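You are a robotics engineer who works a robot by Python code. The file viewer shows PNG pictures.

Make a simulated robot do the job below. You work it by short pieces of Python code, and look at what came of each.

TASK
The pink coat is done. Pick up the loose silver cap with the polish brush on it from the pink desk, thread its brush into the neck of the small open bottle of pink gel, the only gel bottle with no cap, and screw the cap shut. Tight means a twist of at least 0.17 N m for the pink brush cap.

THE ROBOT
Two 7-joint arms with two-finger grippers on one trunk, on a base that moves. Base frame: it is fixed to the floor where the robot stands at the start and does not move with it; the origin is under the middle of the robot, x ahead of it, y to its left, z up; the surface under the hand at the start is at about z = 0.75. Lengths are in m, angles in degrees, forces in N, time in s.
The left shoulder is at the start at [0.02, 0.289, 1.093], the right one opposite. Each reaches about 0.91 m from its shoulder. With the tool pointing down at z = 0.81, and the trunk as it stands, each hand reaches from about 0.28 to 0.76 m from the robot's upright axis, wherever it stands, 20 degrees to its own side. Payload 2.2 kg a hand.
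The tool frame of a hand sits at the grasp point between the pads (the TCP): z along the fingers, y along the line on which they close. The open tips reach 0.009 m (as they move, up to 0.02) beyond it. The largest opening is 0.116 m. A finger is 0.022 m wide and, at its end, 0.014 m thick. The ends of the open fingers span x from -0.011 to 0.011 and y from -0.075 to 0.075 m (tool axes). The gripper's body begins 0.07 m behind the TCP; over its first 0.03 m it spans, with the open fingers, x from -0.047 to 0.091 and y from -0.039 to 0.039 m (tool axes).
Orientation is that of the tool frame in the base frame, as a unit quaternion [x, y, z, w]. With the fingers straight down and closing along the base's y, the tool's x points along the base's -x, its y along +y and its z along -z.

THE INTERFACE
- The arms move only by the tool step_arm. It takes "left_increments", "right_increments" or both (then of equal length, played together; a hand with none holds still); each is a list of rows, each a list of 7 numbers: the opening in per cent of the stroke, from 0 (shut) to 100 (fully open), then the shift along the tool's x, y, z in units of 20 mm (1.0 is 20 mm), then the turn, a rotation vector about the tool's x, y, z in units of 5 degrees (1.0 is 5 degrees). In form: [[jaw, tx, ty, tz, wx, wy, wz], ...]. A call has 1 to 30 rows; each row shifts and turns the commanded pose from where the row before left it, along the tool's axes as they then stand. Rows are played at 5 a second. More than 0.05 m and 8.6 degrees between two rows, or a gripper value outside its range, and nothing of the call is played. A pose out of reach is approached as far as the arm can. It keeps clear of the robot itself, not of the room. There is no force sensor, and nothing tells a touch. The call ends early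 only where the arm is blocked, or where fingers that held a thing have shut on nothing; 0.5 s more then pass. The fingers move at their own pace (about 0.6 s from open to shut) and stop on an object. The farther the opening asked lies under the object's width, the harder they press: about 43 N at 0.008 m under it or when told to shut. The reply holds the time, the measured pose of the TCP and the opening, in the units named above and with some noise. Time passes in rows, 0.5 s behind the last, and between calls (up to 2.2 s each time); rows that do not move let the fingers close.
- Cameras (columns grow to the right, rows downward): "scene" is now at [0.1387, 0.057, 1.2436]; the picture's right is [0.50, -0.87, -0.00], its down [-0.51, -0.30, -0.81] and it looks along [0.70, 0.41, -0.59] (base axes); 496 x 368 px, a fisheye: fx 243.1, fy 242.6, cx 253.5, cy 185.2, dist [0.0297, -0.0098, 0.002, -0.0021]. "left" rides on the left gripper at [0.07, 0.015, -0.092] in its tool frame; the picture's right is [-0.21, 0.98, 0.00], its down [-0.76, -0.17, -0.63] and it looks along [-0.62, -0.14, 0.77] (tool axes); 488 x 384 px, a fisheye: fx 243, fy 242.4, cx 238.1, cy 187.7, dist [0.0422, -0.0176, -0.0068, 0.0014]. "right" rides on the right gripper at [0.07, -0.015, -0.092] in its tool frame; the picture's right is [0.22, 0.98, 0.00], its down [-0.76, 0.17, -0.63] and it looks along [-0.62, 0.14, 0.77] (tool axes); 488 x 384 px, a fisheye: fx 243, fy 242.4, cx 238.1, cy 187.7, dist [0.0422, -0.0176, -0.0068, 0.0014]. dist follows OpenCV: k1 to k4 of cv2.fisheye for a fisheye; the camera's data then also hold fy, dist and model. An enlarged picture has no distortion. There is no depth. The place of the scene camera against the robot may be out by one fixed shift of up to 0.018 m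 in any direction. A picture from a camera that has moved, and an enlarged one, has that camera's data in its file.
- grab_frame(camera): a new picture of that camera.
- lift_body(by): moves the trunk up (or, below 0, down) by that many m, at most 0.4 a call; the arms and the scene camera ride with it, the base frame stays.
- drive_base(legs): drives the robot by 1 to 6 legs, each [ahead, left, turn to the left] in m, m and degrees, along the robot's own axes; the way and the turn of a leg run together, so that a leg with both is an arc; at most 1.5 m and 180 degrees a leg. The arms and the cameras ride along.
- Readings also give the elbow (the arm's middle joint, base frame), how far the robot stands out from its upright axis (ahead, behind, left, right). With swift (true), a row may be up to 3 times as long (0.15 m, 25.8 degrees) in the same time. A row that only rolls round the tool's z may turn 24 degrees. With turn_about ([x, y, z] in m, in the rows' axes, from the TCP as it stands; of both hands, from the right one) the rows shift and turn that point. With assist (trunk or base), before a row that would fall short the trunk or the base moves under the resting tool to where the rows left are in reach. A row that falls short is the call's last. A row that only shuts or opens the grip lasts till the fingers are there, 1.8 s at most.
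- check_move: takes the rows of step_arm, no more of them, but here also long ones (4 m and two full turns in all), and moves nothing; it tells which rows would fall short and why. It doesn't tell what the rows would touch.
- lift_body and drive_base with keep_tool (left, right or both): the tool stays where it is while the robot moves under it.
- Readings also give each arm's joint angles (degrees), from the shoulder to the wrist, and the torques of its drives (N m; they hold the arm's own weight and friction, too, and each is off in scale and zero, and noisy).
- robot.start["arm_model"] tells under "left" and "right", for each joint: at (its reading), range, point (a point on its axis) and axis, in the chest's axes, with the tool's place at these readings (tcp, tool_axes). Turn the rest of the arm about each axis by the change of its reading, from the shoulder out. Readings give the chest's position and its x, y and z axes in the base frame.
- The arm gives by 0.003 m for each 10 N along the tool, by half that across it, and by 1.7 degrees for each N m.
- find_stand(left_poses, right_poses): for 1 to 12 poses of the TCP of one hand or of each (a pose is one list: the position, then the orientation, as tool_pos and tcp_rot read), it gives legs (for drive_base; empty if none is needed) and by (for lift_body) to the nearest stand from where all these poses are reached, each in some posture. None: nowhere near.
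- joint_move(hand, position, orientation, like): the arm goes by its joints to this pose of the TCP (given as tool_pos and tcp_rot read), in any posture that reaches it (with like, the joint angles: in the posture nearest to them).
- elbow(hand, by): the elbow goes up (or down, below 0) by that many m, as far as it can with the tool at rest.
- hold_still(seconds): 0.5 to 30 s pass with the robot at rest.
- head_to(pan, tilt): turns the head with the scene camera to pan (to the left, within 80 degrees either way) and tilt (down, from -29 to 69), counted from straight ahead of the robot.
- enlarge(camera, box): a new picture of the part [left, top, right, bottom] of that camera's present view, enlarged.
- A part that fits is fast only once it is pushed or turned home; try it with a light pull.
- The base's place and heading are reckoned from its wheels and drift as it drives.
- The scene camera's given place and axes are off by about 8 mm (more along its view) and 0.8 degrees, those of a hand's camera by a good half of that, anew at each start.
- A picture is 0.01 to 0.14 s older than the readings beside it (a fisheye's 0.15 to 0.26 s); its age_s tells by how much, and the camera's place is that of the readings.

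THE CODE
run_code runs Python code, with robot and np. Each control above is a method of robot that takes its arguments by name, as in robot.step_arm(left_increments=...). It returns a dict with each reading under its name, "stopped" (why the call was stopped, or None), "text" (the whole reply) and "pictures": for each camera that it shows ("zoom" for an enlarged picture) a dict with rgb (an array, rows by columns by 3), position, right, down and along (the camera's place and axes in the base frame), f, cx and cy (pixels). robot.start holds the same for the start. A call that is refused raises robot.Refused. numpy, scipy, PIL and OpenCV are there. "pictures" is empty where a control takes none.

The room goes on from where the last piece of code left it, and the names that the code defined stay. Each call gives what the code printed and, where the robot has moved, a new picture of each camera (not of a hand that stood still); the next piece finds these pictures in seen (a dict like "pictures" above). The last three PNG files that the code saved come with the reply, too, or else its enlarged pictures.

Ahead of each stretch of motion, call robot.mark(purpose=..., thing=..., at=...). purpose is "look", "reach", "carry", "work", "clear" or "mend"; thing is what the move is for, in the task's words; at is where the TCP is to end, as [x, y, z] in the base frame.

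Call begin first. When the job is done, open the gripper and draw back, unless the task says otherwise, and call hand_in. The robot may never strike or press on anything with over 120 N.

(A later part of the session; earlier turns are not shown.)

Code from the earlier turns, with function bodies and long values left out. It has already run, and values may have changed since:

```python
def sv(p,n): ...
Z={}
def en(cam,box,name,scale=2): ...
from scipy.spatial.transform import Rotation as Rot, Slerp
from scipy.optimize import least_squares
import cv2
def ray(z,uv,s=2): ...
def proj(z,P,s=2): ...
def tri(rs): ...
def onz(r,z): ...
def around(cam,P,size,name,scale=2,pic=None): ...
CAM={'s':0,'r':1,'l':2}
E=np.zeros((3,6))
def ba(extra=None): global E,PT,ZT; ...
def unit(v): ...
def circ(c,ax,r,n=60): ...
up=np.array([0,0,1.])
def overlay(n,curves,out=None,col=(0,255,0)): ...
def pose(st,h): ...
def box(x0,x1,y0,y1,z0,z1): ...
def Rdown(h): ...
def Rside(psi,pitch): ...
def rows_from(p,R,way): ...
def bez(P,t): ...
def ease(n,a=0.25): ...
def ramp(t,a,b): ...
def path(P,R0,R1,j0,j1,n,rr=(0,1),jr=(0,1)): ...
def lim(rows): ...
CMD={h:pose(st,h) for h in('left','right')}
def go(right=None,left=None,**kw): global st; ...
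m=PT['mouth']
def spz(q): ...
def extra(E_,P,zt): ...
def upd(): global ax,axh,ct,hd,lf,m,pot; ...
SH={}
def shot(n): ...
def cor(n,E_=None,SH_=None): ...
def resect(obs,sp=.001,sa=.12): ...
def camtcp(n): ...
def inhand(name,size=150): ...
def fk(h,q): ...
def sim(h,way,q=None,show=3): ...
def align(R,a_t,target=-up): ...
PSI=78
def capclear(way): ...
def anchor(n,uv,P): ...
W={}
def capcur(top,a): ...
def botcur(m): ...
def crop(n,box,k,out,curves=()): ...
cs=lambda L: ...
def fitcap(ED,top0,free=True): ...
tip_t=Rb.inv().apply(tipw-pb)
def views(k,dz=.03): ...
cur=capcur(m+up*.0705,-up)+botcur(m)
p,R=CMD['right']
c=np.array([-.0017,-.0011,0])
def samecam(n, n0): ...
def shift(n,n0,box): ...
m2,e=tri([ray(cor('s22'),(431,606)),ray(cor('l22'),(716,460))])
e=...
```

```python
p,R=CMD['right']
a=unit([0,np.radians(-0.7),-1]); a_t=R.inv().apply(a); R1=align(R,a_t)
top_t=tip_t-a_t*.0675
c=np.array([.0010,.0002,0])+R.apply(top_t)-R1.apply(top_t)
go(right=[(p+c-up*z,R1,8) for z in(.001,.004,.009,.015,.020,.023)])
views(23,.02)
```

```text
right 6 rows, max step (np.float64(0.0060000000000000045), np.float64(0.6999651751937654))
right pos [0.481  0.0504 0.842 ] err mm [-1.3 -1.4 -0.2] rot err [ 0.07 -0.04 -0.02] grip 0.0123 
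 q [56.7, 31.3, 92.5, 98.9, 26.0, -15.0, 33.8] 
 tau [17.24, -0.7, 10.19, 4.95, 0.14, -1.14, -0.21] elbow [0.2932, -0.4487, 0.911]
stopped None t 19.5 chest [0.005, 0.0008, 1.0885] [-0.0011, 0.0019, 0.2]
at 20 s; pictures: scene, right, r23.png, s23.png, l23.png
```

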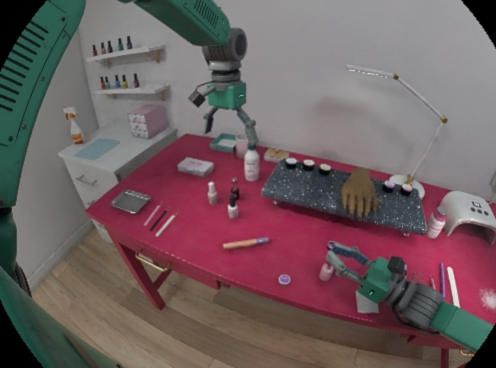

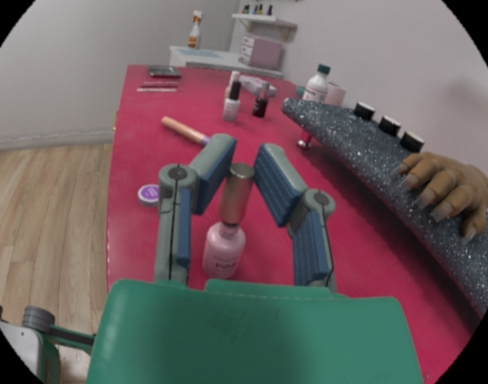

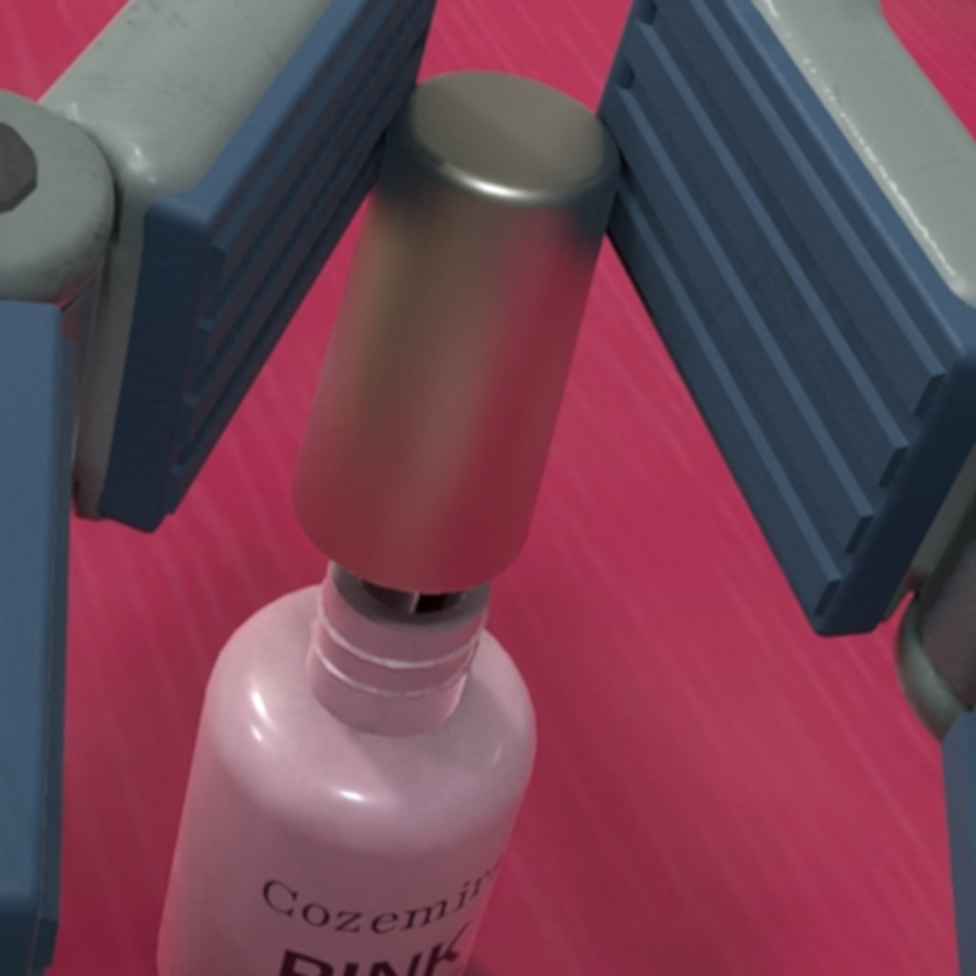

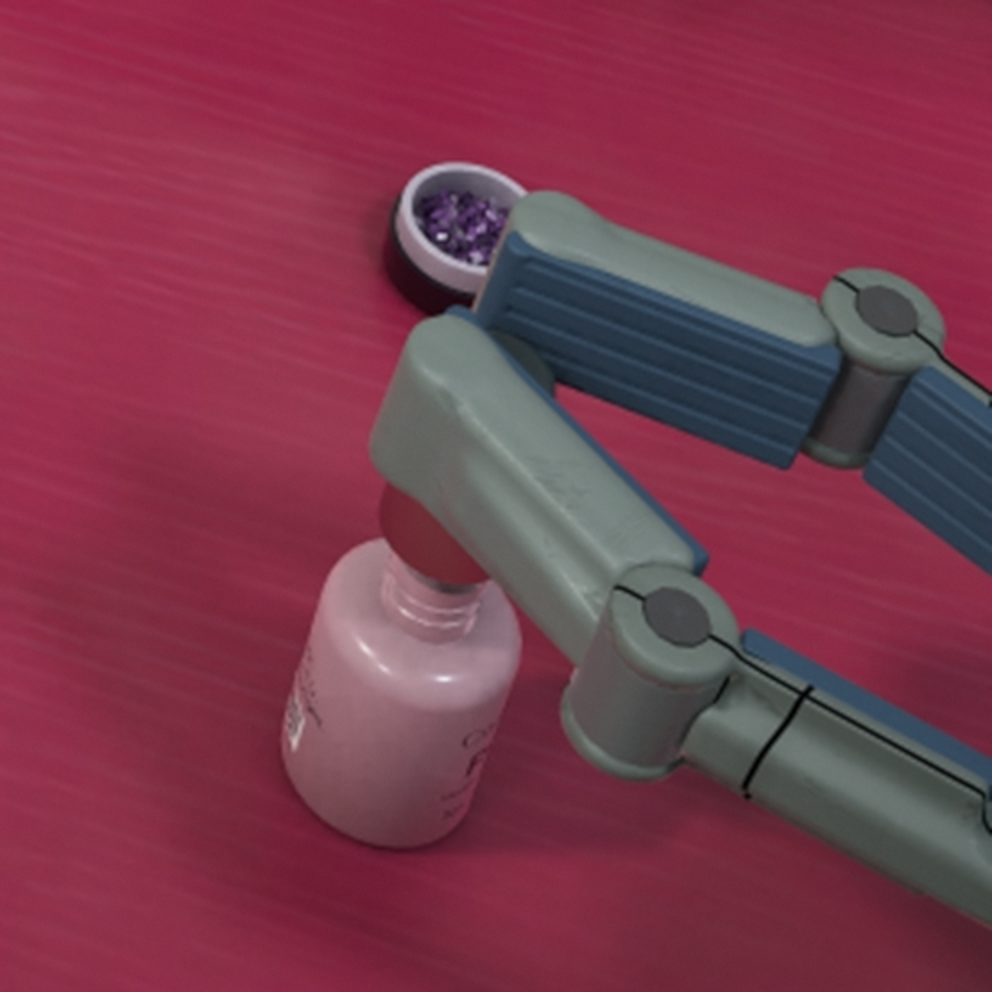

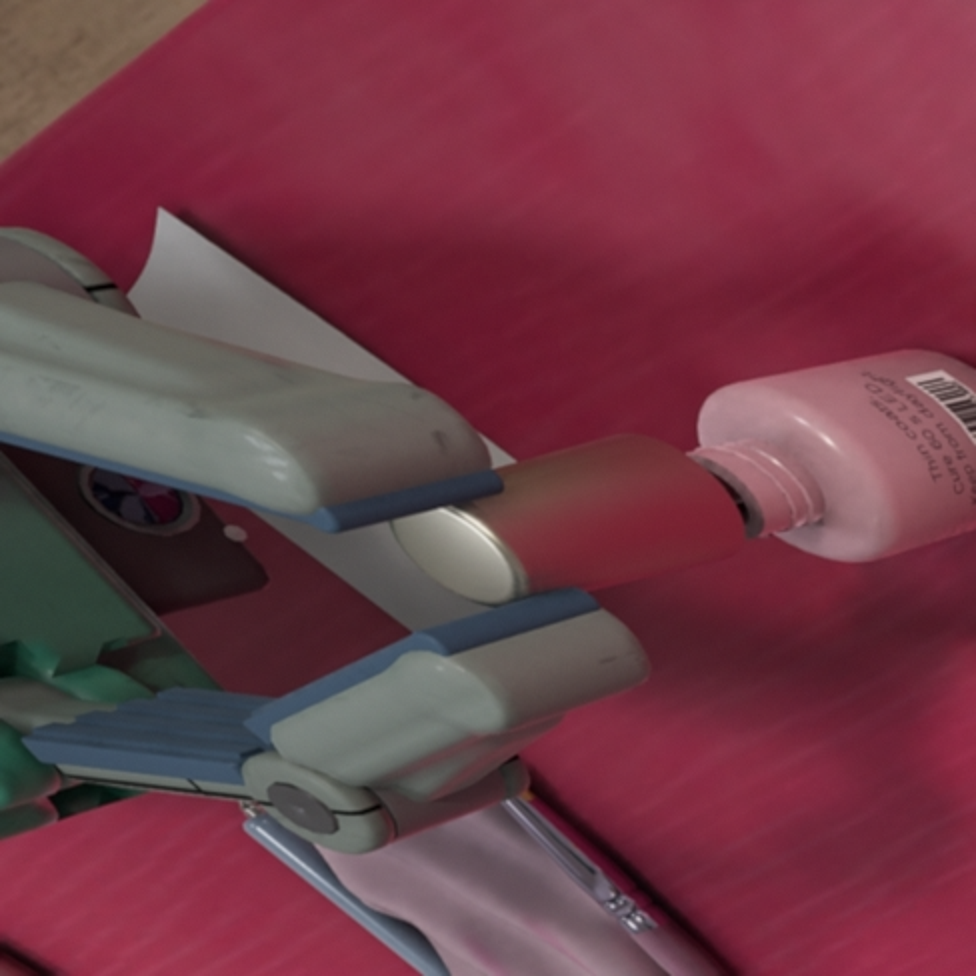

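```python
samecam('s23','s21'); samecam('l23','l21')
def fitcirc(L,c0,r0,ax_=up,fixr=False):
    def res(x):
        r=[]
        for n,U in L:
            z=cor(n)
            for uv in U:
                o,d=ray(z,uv); q=o+d*((x[:3]-o)@ax_)/(d@ax_); r.append(np.linalg.norm(q-x[:3])-x[3])
        return np.r_[np.array(r)/.00015,(x[3]-r0)/.0001]
    s=least_squares(res,np.r_[c0,r0],x_scale=1e-3); print('circle',((s.x[:3]-m)*1e3).round(2),'r',(s.x[3]*1e3).round(2),'cost',s.cost.round(1)); return s.x[:3]
rim=fitcirc([('s23',[(380,514),(390,545),(415,570),(445,584),(478,583)]),('l23',[(630,436),(660,441),(688,456),(722,482),(741,511),(746,535)])],m+up*.004,.0088)
cur=[circ(rim,up,.0088),circ(rim+up*.0333,up,.0072)]+botcur(m)
crop('s23',(260,300,600,870),2,'o2.png',cur); crop('l23',(370,330,976,640),2,'o3.png',cur)
```

```text
circle [-0.77  0.46  5.81] r 8.74 cost 5.1
at 20 s; pictures: o2.png, o3.png
```

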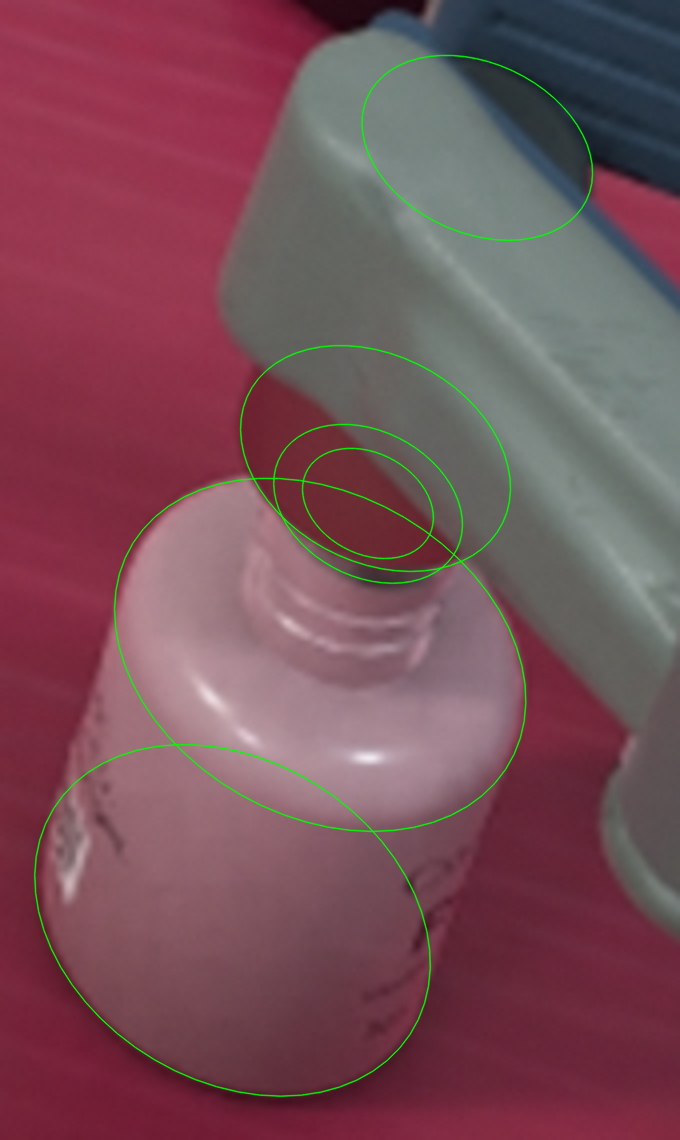

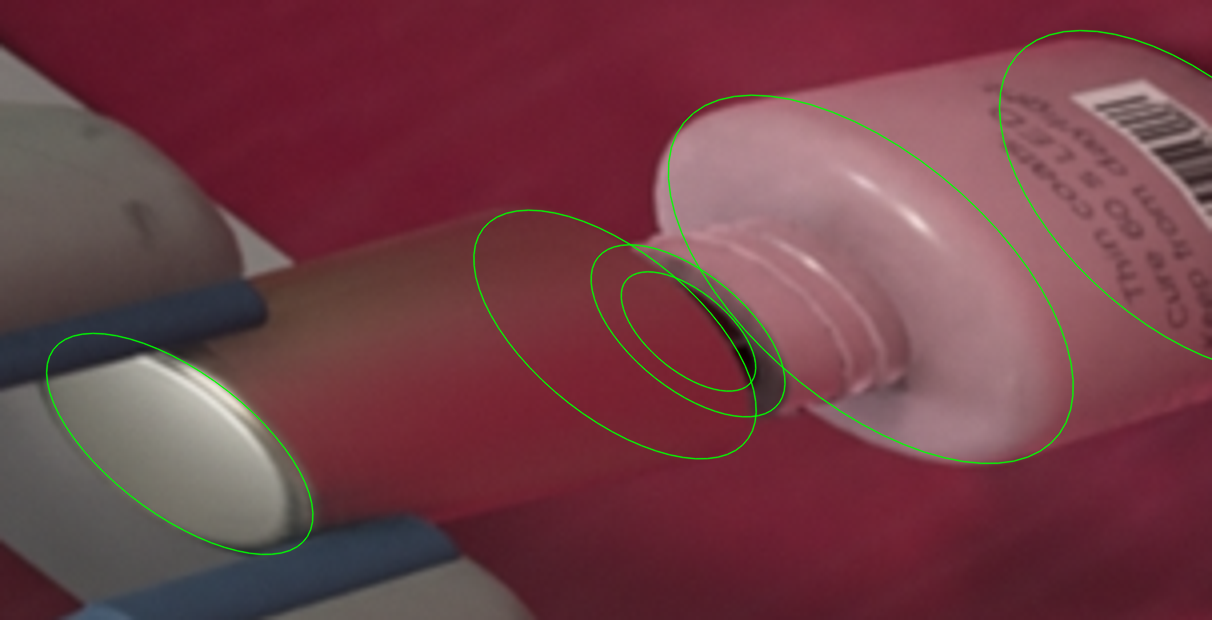

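```python
p,R=CMD['right']
c=np.array([.0007,-.0004,0])
go(right=[(p+c-up*z,R,8) for z in(.001,.003,.0055,.008,.010,.0115)])
views(24,.02)
```

```text
right 6 rows, max step (np.float64(0.0025000000000000573), np.float64(0.0))
right pos [0.4814 0.0499 0.8326] err mm [-1.6 -1.5  1.9] rot err [ 0.19 -0.05 -0.14] grip 0.012 
 q [56.0, 30.9, 92.2, 97.4, 25.7, -16.3, 33.3] 
 tau [17.4, -0.29, 8.53, 3.67, 0.13, -0.58, -0.16] elbow [0.2947, -0.4479, 0.9059]
stopped None t 21.0 chest [0.0049, 0.0008, 1.0886] [-0.0011, 0.0019, 0.2]
at 21 s; pictures: scene, right, r24.png, s24.png, l24.png
```

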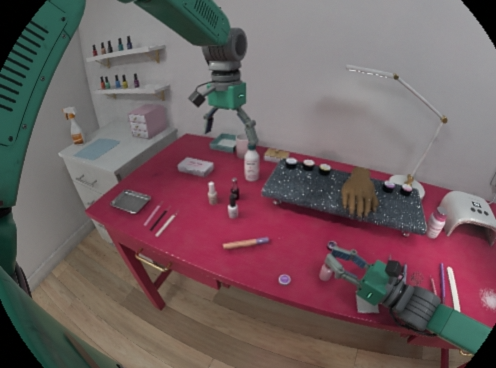

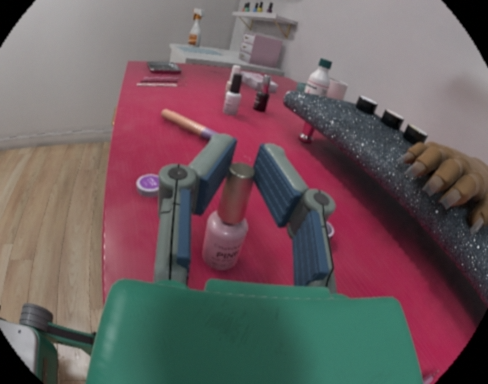

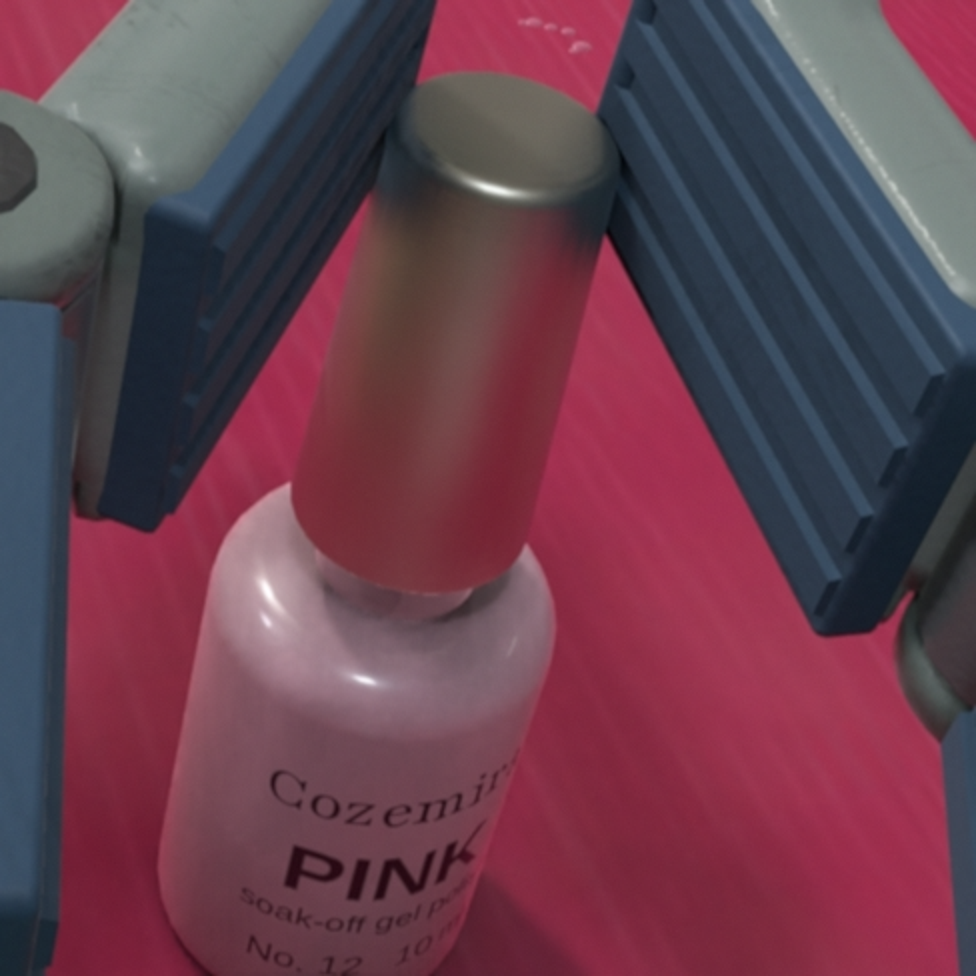

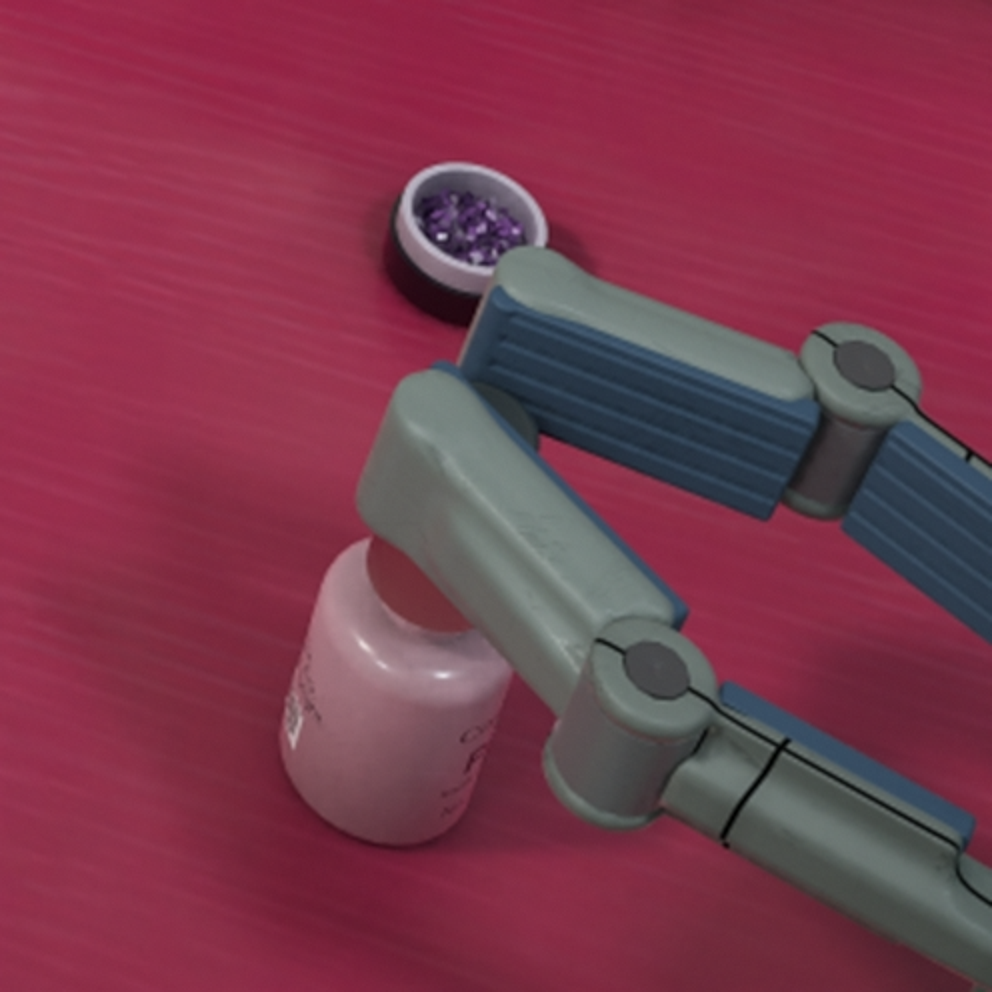

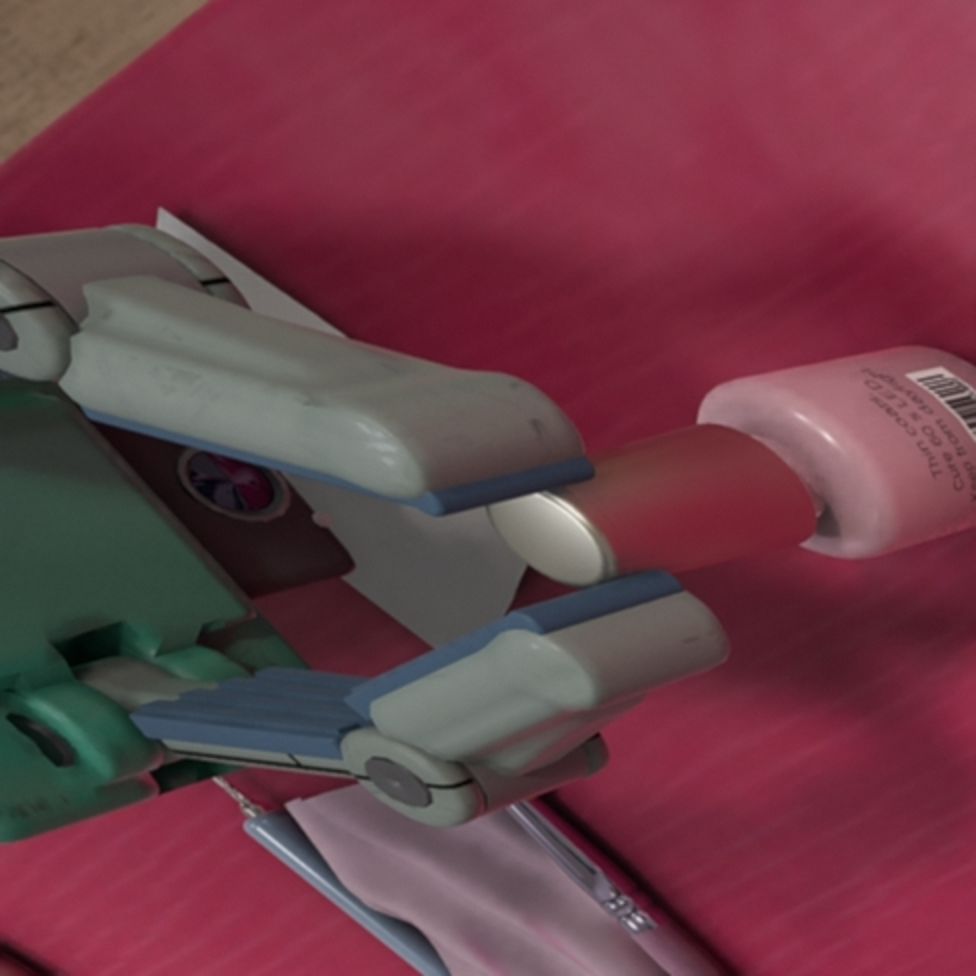

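```python
samecam('s24','s21'); samecam('l24','l21')
rim=fitcirc([('s24',[(367,566),(378,596),(402,620),(435,631),(468,629)]),('l24',[(703,424),(735,429),(765,445),(797,472),(815,500),(817,527)])],m-up*.004,.00874)
print('bottle shift',shift('l24','l23',(850,330,970,500)),shift('s24','s23',(260,680,480,860)))
p,R=CMD['right']; c=p+R.apply([.03,0,-.10])
around('scene',c,90,'s25'); around('left',c,80,'l25')
pb16,Rb16=camtcp('r16')
for n,uv,(pp,RR) in(('l16',(170,915),(pb16,Rb16)),('l8',(260,918),camtcp('r8'))):
    o,d=ray(cor(n),uv); o=RR.inv().apply(o-pp); d=RR.inv().apply(d)
    for y in(-.021,.021): print(n,o+d*(y-o[1])/d[1])
```

```text
circle [ 0.09  0.62 -6.38] r 8.7 cost 9.8
bottle shift [-0.2644 -3.5152] [-1.4654 -3.2278]
l16 [-0.0454 -0.021  -0.0568]
l16 [-0.0444  0.021  -0.0829]
l8 [-0.0241 -0.021  -0.0561]
l8 [-0.0251  0.021  -0.0839]
at 21 s; pictures: s25.png, l25.png
```

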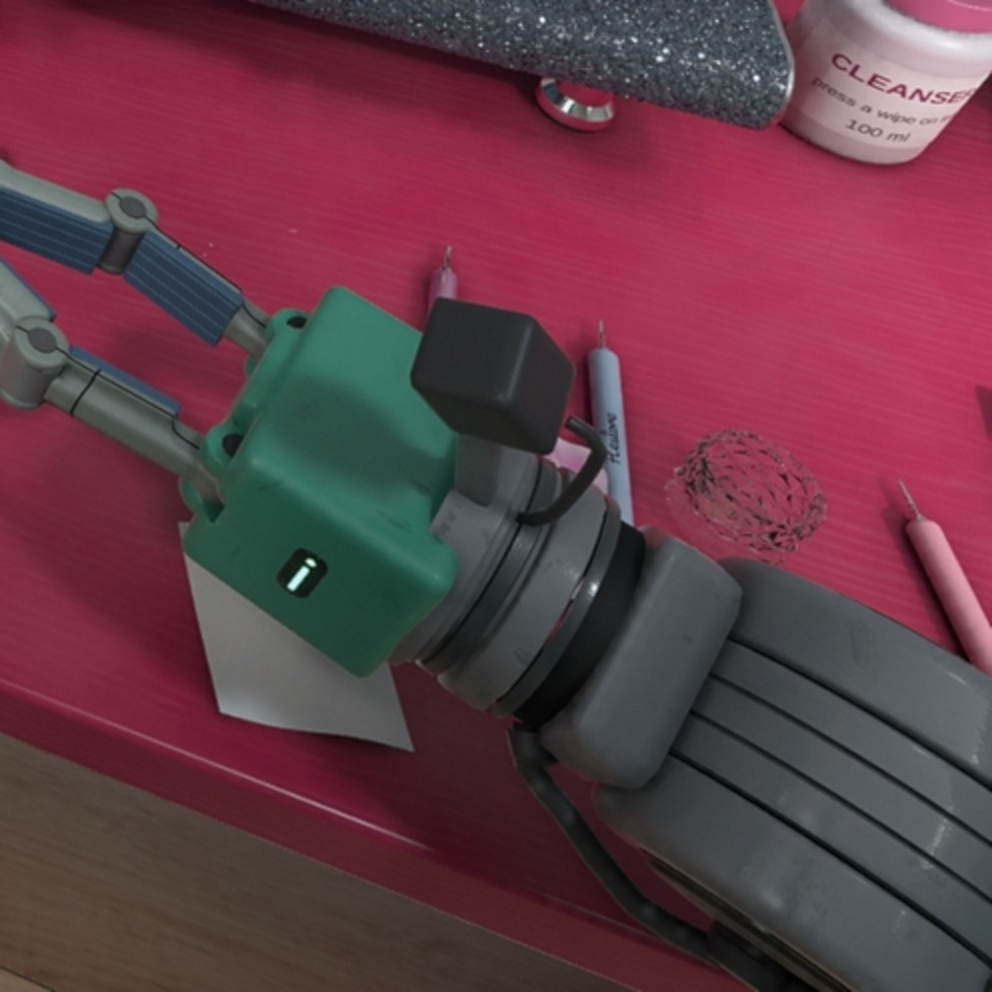

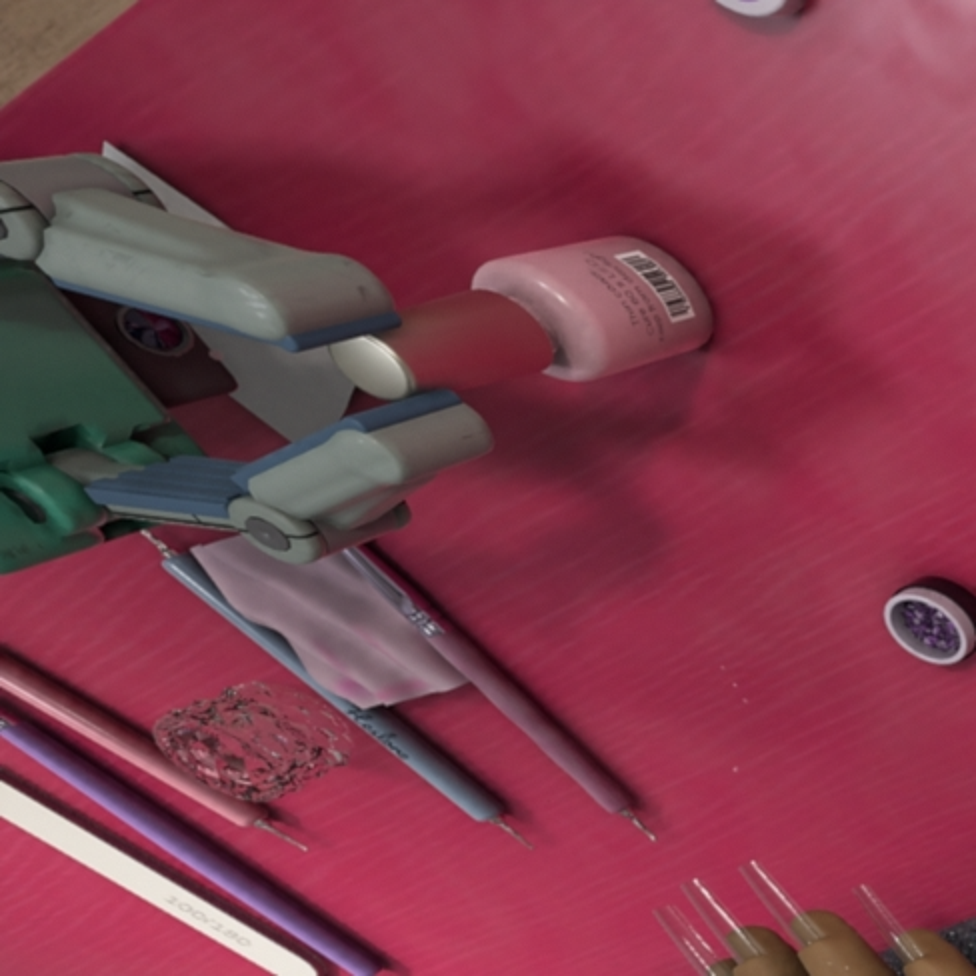

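```python
SH[shot('r24')]=SH[shot('r22')].copy()
anchor('r24',(506,131),rim+up*.0338)
T24=camtcp('r24'); print(T24[0],CMD['right'][0],np.degrees((T24[1]*CMD['right'][1].inv()).as_rotvec()))
def toolray(n,uv,T):
    o,d=ray(cor(n),uv); return T[1].inv().apply(o-T[0]),T[1].inv().apply(d)
T16=camtcp('r16'); T8=camtcp('r8')
print('black corner',tri([toolray('l16',(170,915),T16),toolray('l24',(354,566),T24)]))
print('green corner',tri([toolray('s16',(390,335),T16),toolray('s25',(338,290),T24)]))
# camera cube model
al=unit([-0.62,0.14,0.77]); ri=unit([.22,.98,0]); dn=np.cross(al,ri)
def cube(c,s,al,ri,dn): return [c+b@np.array([ri,dn,al]) for b in box(-s,s,-s,s,-s,s)]
cc=np.array([.07,-.015,-.092])+np.array([ri,dn,al]).T@E[1,:3]-al*.013
print(cc, np.vstack(cube(cc,.013,al,ri,dn)).max(0),np.vstack(cube(cc,.013,al,ri,dn)).min(0))
overlay('s25',[T24[0]+T24[1].apply(c) for c in cube(cc,.013,al,ri,dn)],'o1.png');
all_=al*[1,-1,1]; ril=ri*[-1,1,1]; dnl=np.cross(all_,ril)
ccl=np.array([.07,.015,-.092])+np.array([ril,dnl,all_]).T@E[2,:3]-all_*.013
pl,Rl=pose(robot.start,'left')
overlay('s4',[pl+Rl.apply(c) for c in cube(ccl,.013,all_,ril,dnl)+box(-.024,.024,-.036,.036,-.073,-.12)],'o2.png');
```

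```text
[0.4801 0.048  0.8301] [0.483  0.0514 0.8307] [ 0.3243 -0.6911 -0.3143]
black corner (array([-0.0442,  0.0151, -0.0796]), array([0.0005, 0.0005]))
green corner (array([ 0.0245,  0.0357, -0.0734]), array([0.001, 0.001]))
[ 0.0802 -0.02   -0.1053] [ 0.1009 -0.0033 -0.087 ] [ 0.0595 -0.0367 -0.1236]
at 21 s; pictures: o1.png, o2.png
```

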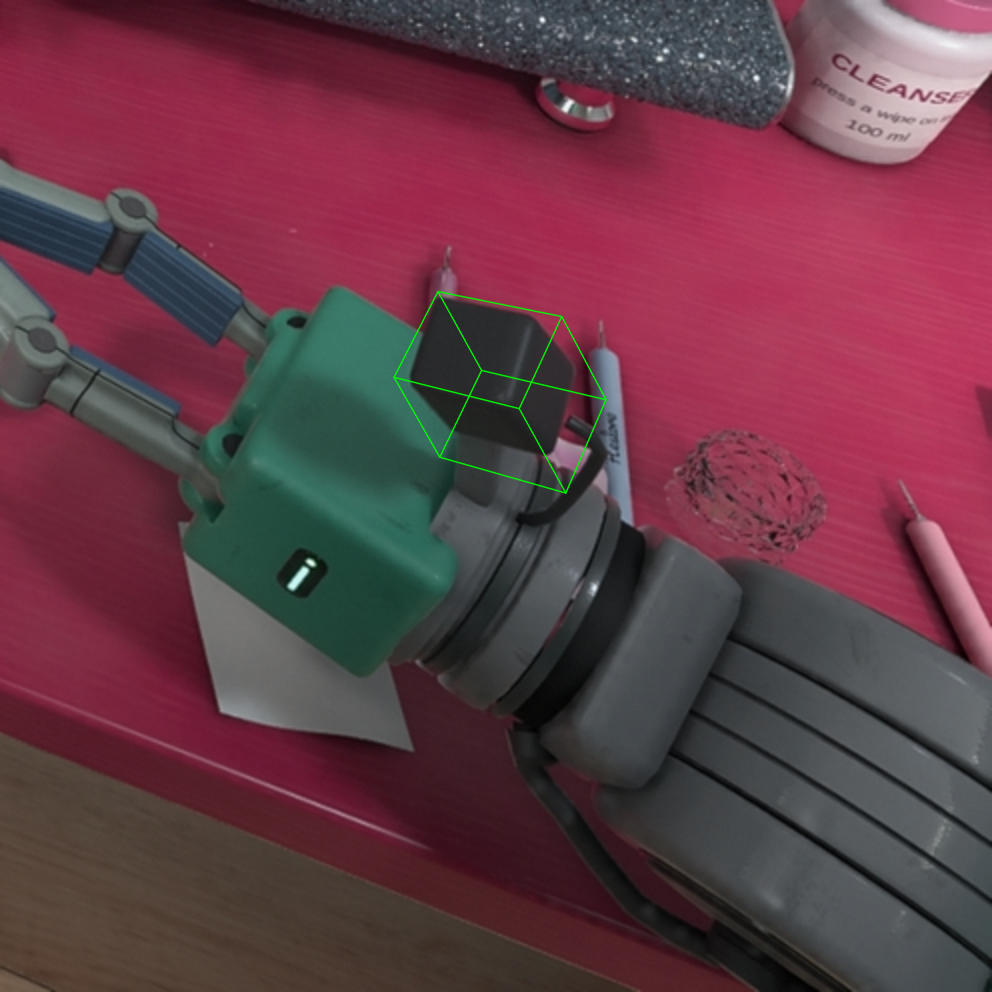

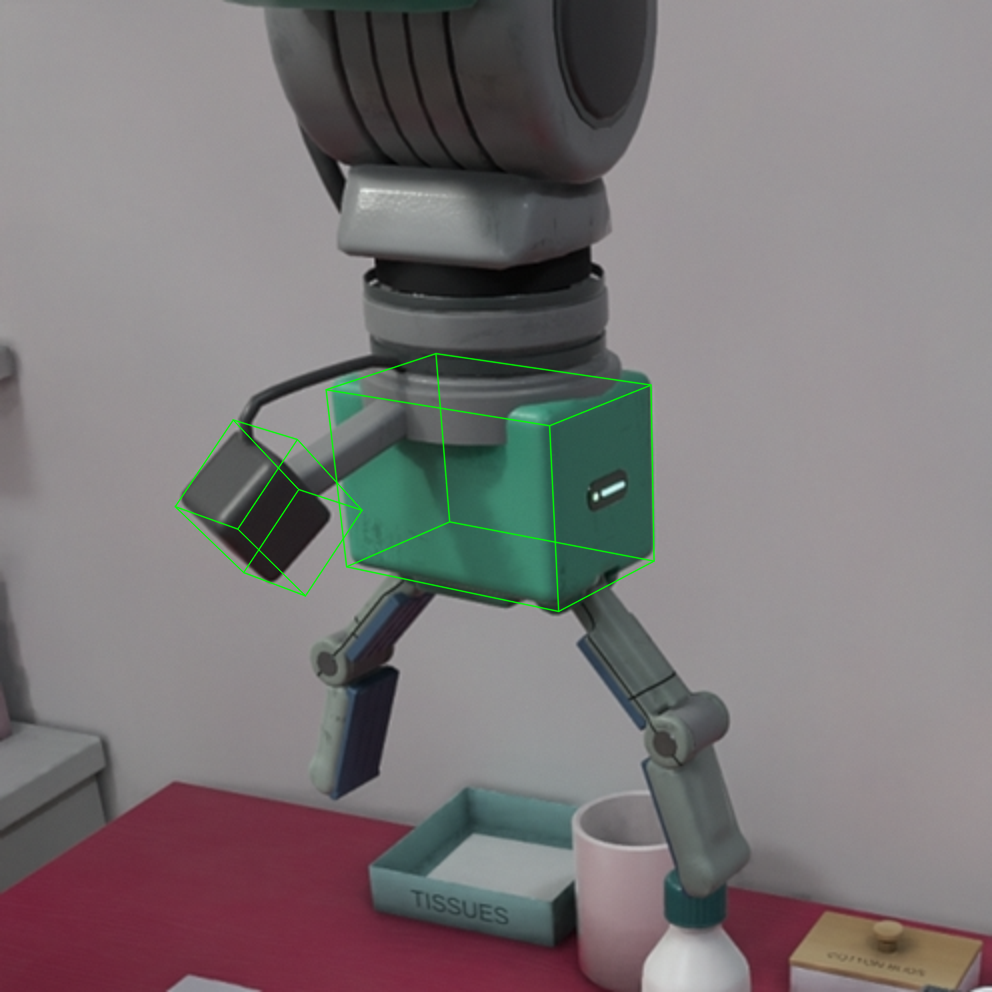

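```python
b=np.array([m[0]-.0002,m[1]+.0004,ZT])
offR=CMD['right'][0]-T24[0]; dRR=CMD['right'][1]*T24[1].inv(); print('right cmd-true',offR*1e3)
p,R=CMD['right']
# where the held cap's axis lies in the tool frame gives the pads' middle
cap_t=T24[1].inv().apply(rim+up*.030-T24[0]); print('cap in tool',cap_t*1e3)
Rh_true=Rside(PSI,18); Rh=dRR*Rh_true
Ph=b+up*.0245-Rh_true.apply([0,cap_t[1],.009])+offR
print(Ph,Ph-p)
pl,Rl=CMD['left']
captop=rim[2]+.0338; print('captop above desk',captop-ZT)
gl=np.array([b[0],b[1],captop-.012+.020]); prel=gl+up*.035
N=22
for h0 in(110,120,130,140):
    wl=path([pl,pl+(prel-pl)*[.7,.7,0],prel+up*.07,prel],Rl,Rdown(h0),100,26,N,rr=(0,.9),jr=(0,.8))
    q=sim('left',wl,show=0)[-1]
    L=[(prel+up*.05,Rdown(h0),26),(prel,Rdown(h0),26),(gl,Rdown(h0),26)]+[(gl-up*.005*k/3,Rdown(h0-110*k),10) for k in(1,2,3)]
    Rr=[(Ph,Rh,40)]*len(L)
    print(h0,q.round(0),robot.check_move(left_increments=rows_from(pl,Rl,L),right_increments=rows_from(p,R,Rr))['text'])
```

```text
right cmd-true [2.8377 3.3794 0.6073]
cap in tool [-6.497   0.7679 13.6801]
[0.4838 0.0565 0.7775] [ 0.0009  0.0051 -0.0532]
captop above desk 0.07846953420602731
110 [141. -43.  -4.  96.  49. -50. 101.] every row is in reach
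120 [141. -45.  -6.  96.  51. -51. 109.] every row is in reach
130 [141. -46.  -7.  96.  53. -53. 118.] every row is in reach
140 [141. -48.  -9.  96.  55. -54. 127.] every row is in reach
at 21 s; pictures: scene
```

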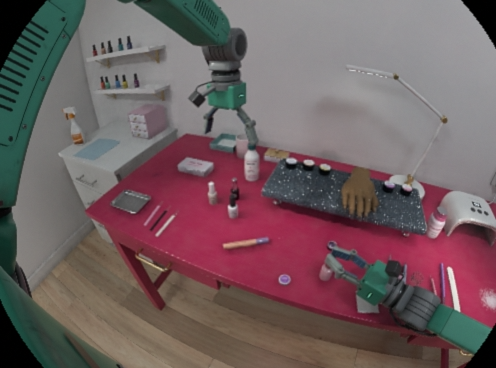

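```python
p,R=CMD['right']; pl,Rl=CMD['left']
robot.mark(purpose='clear',thing='silver cap, set on the neck of the pink gel bottle',at=p.tolist())
go(right=[(p,R,24)])
N=21; H0=115
wl=path([pl,pl+(prel-pl)*[.7,.7,0],prel+up*.07,prel],Rl,Rdown(H0),100,26,N,rr=(0,.95),jr=(0,.8))
wr=path([p,Ph],R,Rh,24,40,14,rr=(0,.85),jr=(0,.05)); wr=wr+[wr[-1]]*(N-len(wr))
print(min((w[0]-offR+w[1].apply([-.046,0,-.079]))[2] for w in wr)-ZT,[round(w[2]) for w in wr[:5]])
robot.mark(purpose='reach',thing='pink gel bottle (right hand) and its silver cap (left hand)',at=Ph.tolist())
go(right=wr,left=wl)
en('right',[130,20,350,240],'r26'); around('scene',m+up*.02,50,'s26'); around('left',m+up*.02,130,'l26')
```

```text
right 1 rows, max step (np.float64(0.0), np.float64(0.0))
right pos [0.4822 0.0509 0.8317] err mm [-0.8 -0.5  1. ] rot err [ 0.19 -0.06  0.09] grip 0.0261 
 q [56.0, 30.8, 92.1, 97.3, 25.8, -16.5, 33.3] 
 tau [17.81, -0.17, 9.39, 4.83, 0.18, -1.1, -0.17] elbow [0.2947, -0.4479, 0.9059]
stopped None t 21.8 chest [0.005, 0.0008, 1.0885] [-0.0011, 0.0019, 0.2]
0.008662775662482192 [30, 40, 40, 40, 40]
right 21 rows, max step (np.float64(0.0046493817193879825), np.float64(2.1414397110648133))
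left 21 rows, max step (np.float64(0.03152251344623323), np.float64(7.0416410627726345))
right pos [0.4831 0.0555 0.7785] err mm [-0.7 -1.   1. ] rot err [ 0.29 -0.07 -0.21] grip 0.0452 
 q [71.3, 27.8, 75.0, 98.0, 27.5, -2.7, 41.4] 
 tau [19.76, -1.16, 9.87, 2.71, 0.13, -1.01, -0.11] elbow [0.3345, -0.4322, 0.9757]
left pos [0.4835 0.0605 0.8723] err mm [-0.  -0.8  1.2] rot err [-0.1   0.06 -0.09] grip 0.0286 
 q [137.7, -15.9, 21.3, 96.7, -4.9, -38.7, 145.0] 
 tau [22.25, 5.65, 1.36, -5.43, 0.12, 0.0, -0.01] elbow [0.2736, 0.1784, 1.326]
stopped None t 27.8 chest [0.0048, -0.0005, 1.0876] [-0.0011, 0.0019, 0.2]
at 28 s; pictures: scene, right, left, r26.png, s26.png, l26.png
```

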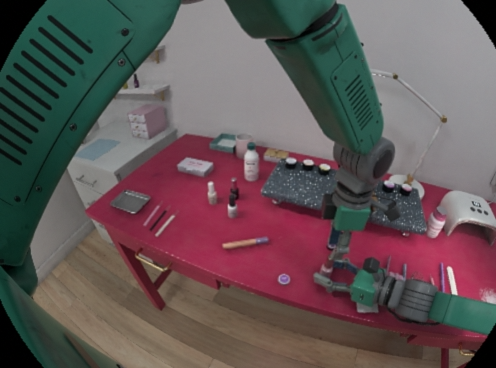

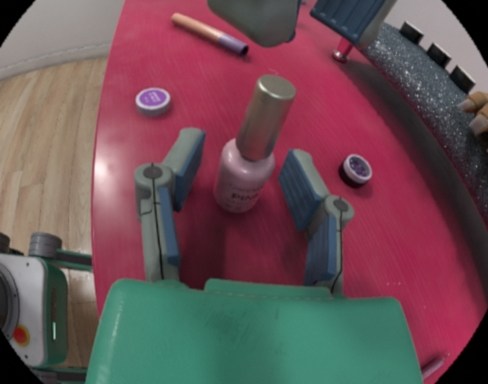

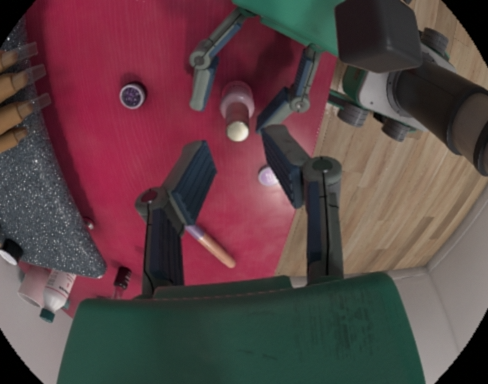

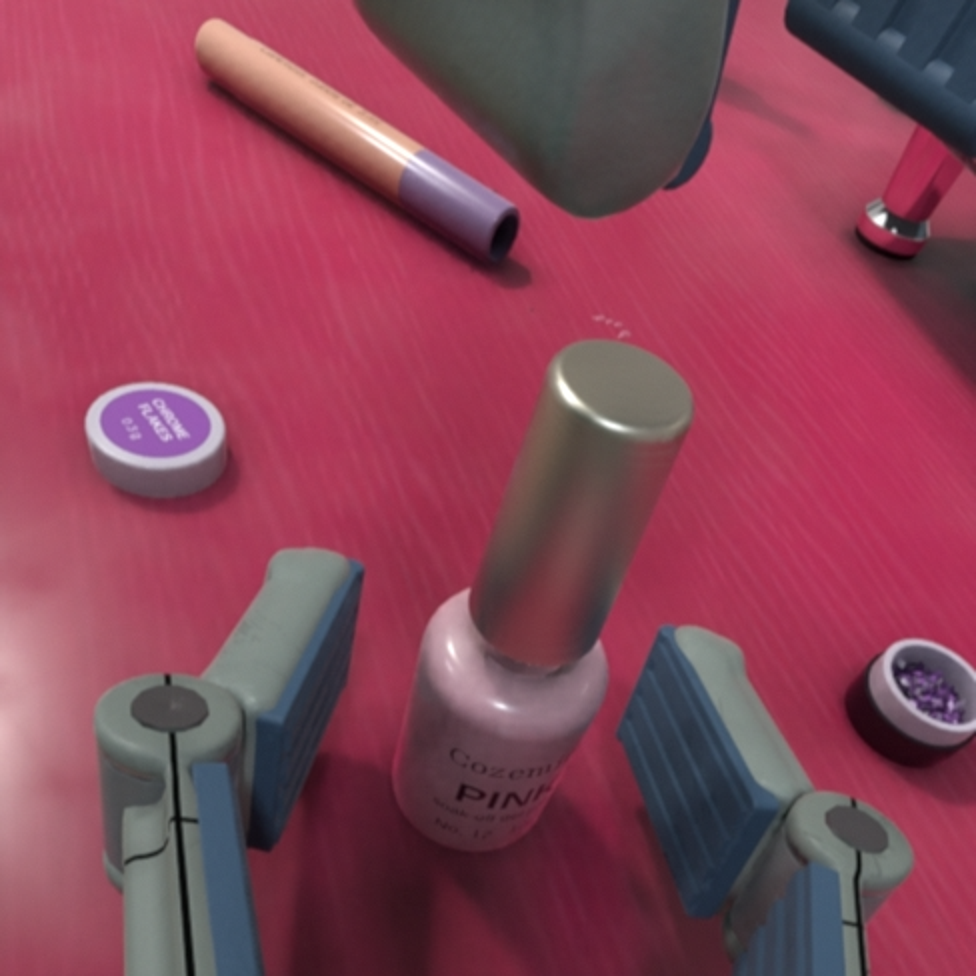

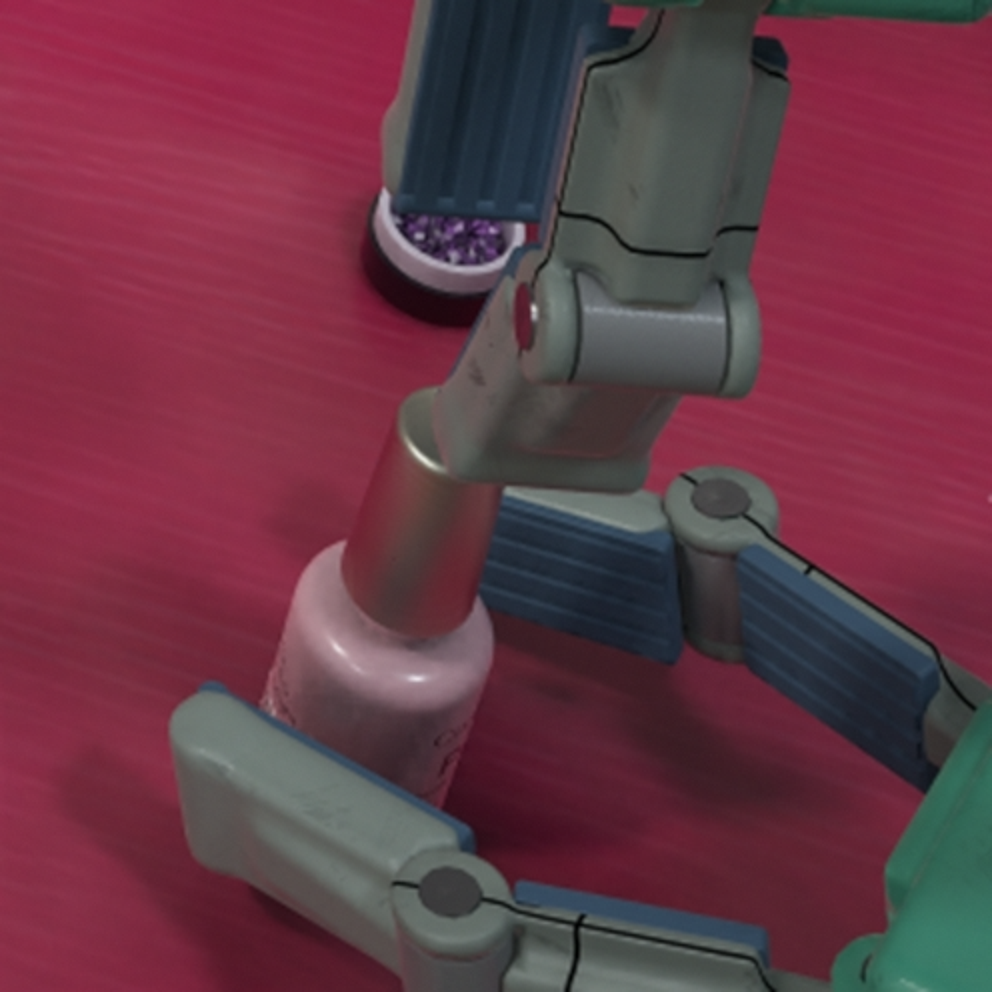

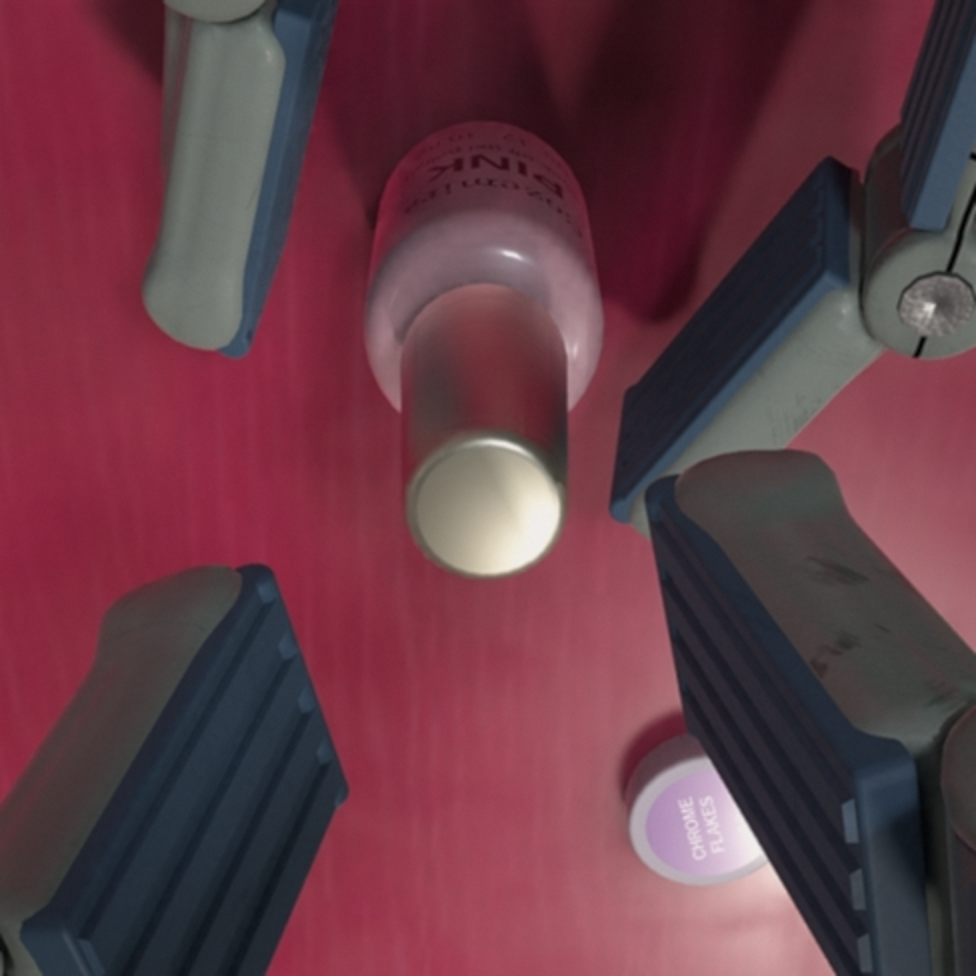

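```python
PT['lid'],e=tri([ray(cor('l6'),(651,85)),ray(cor('r3'),(626,330)),ray(cor('s3'),(153,446))]); print(PT['lid'],e)
en('left',[105,40,325,260],'l27')
PT['cap']=np.array([b[0]+.0002,b[1]+.0002,captop])
for k in('pot','lid','cap','T4'): print(k,proj(cor('l27'),PT[k]),proj(cor('r26'),PT[k]))
```

```text
[0.4294 0.1418 0.756 ] [0.0005 0.0001 0.0004]
pot [192.6005 308.5466] [929.3233 702.4378]
lid [733.8906 634.8117] [147.0563 443.6229]
cap [619.3436 468.9784] [603.5284 417.9015]
T4 [400.5578 852.691 ] [491.3867 201.4036]
at 28 s; pictures: l27.png
```

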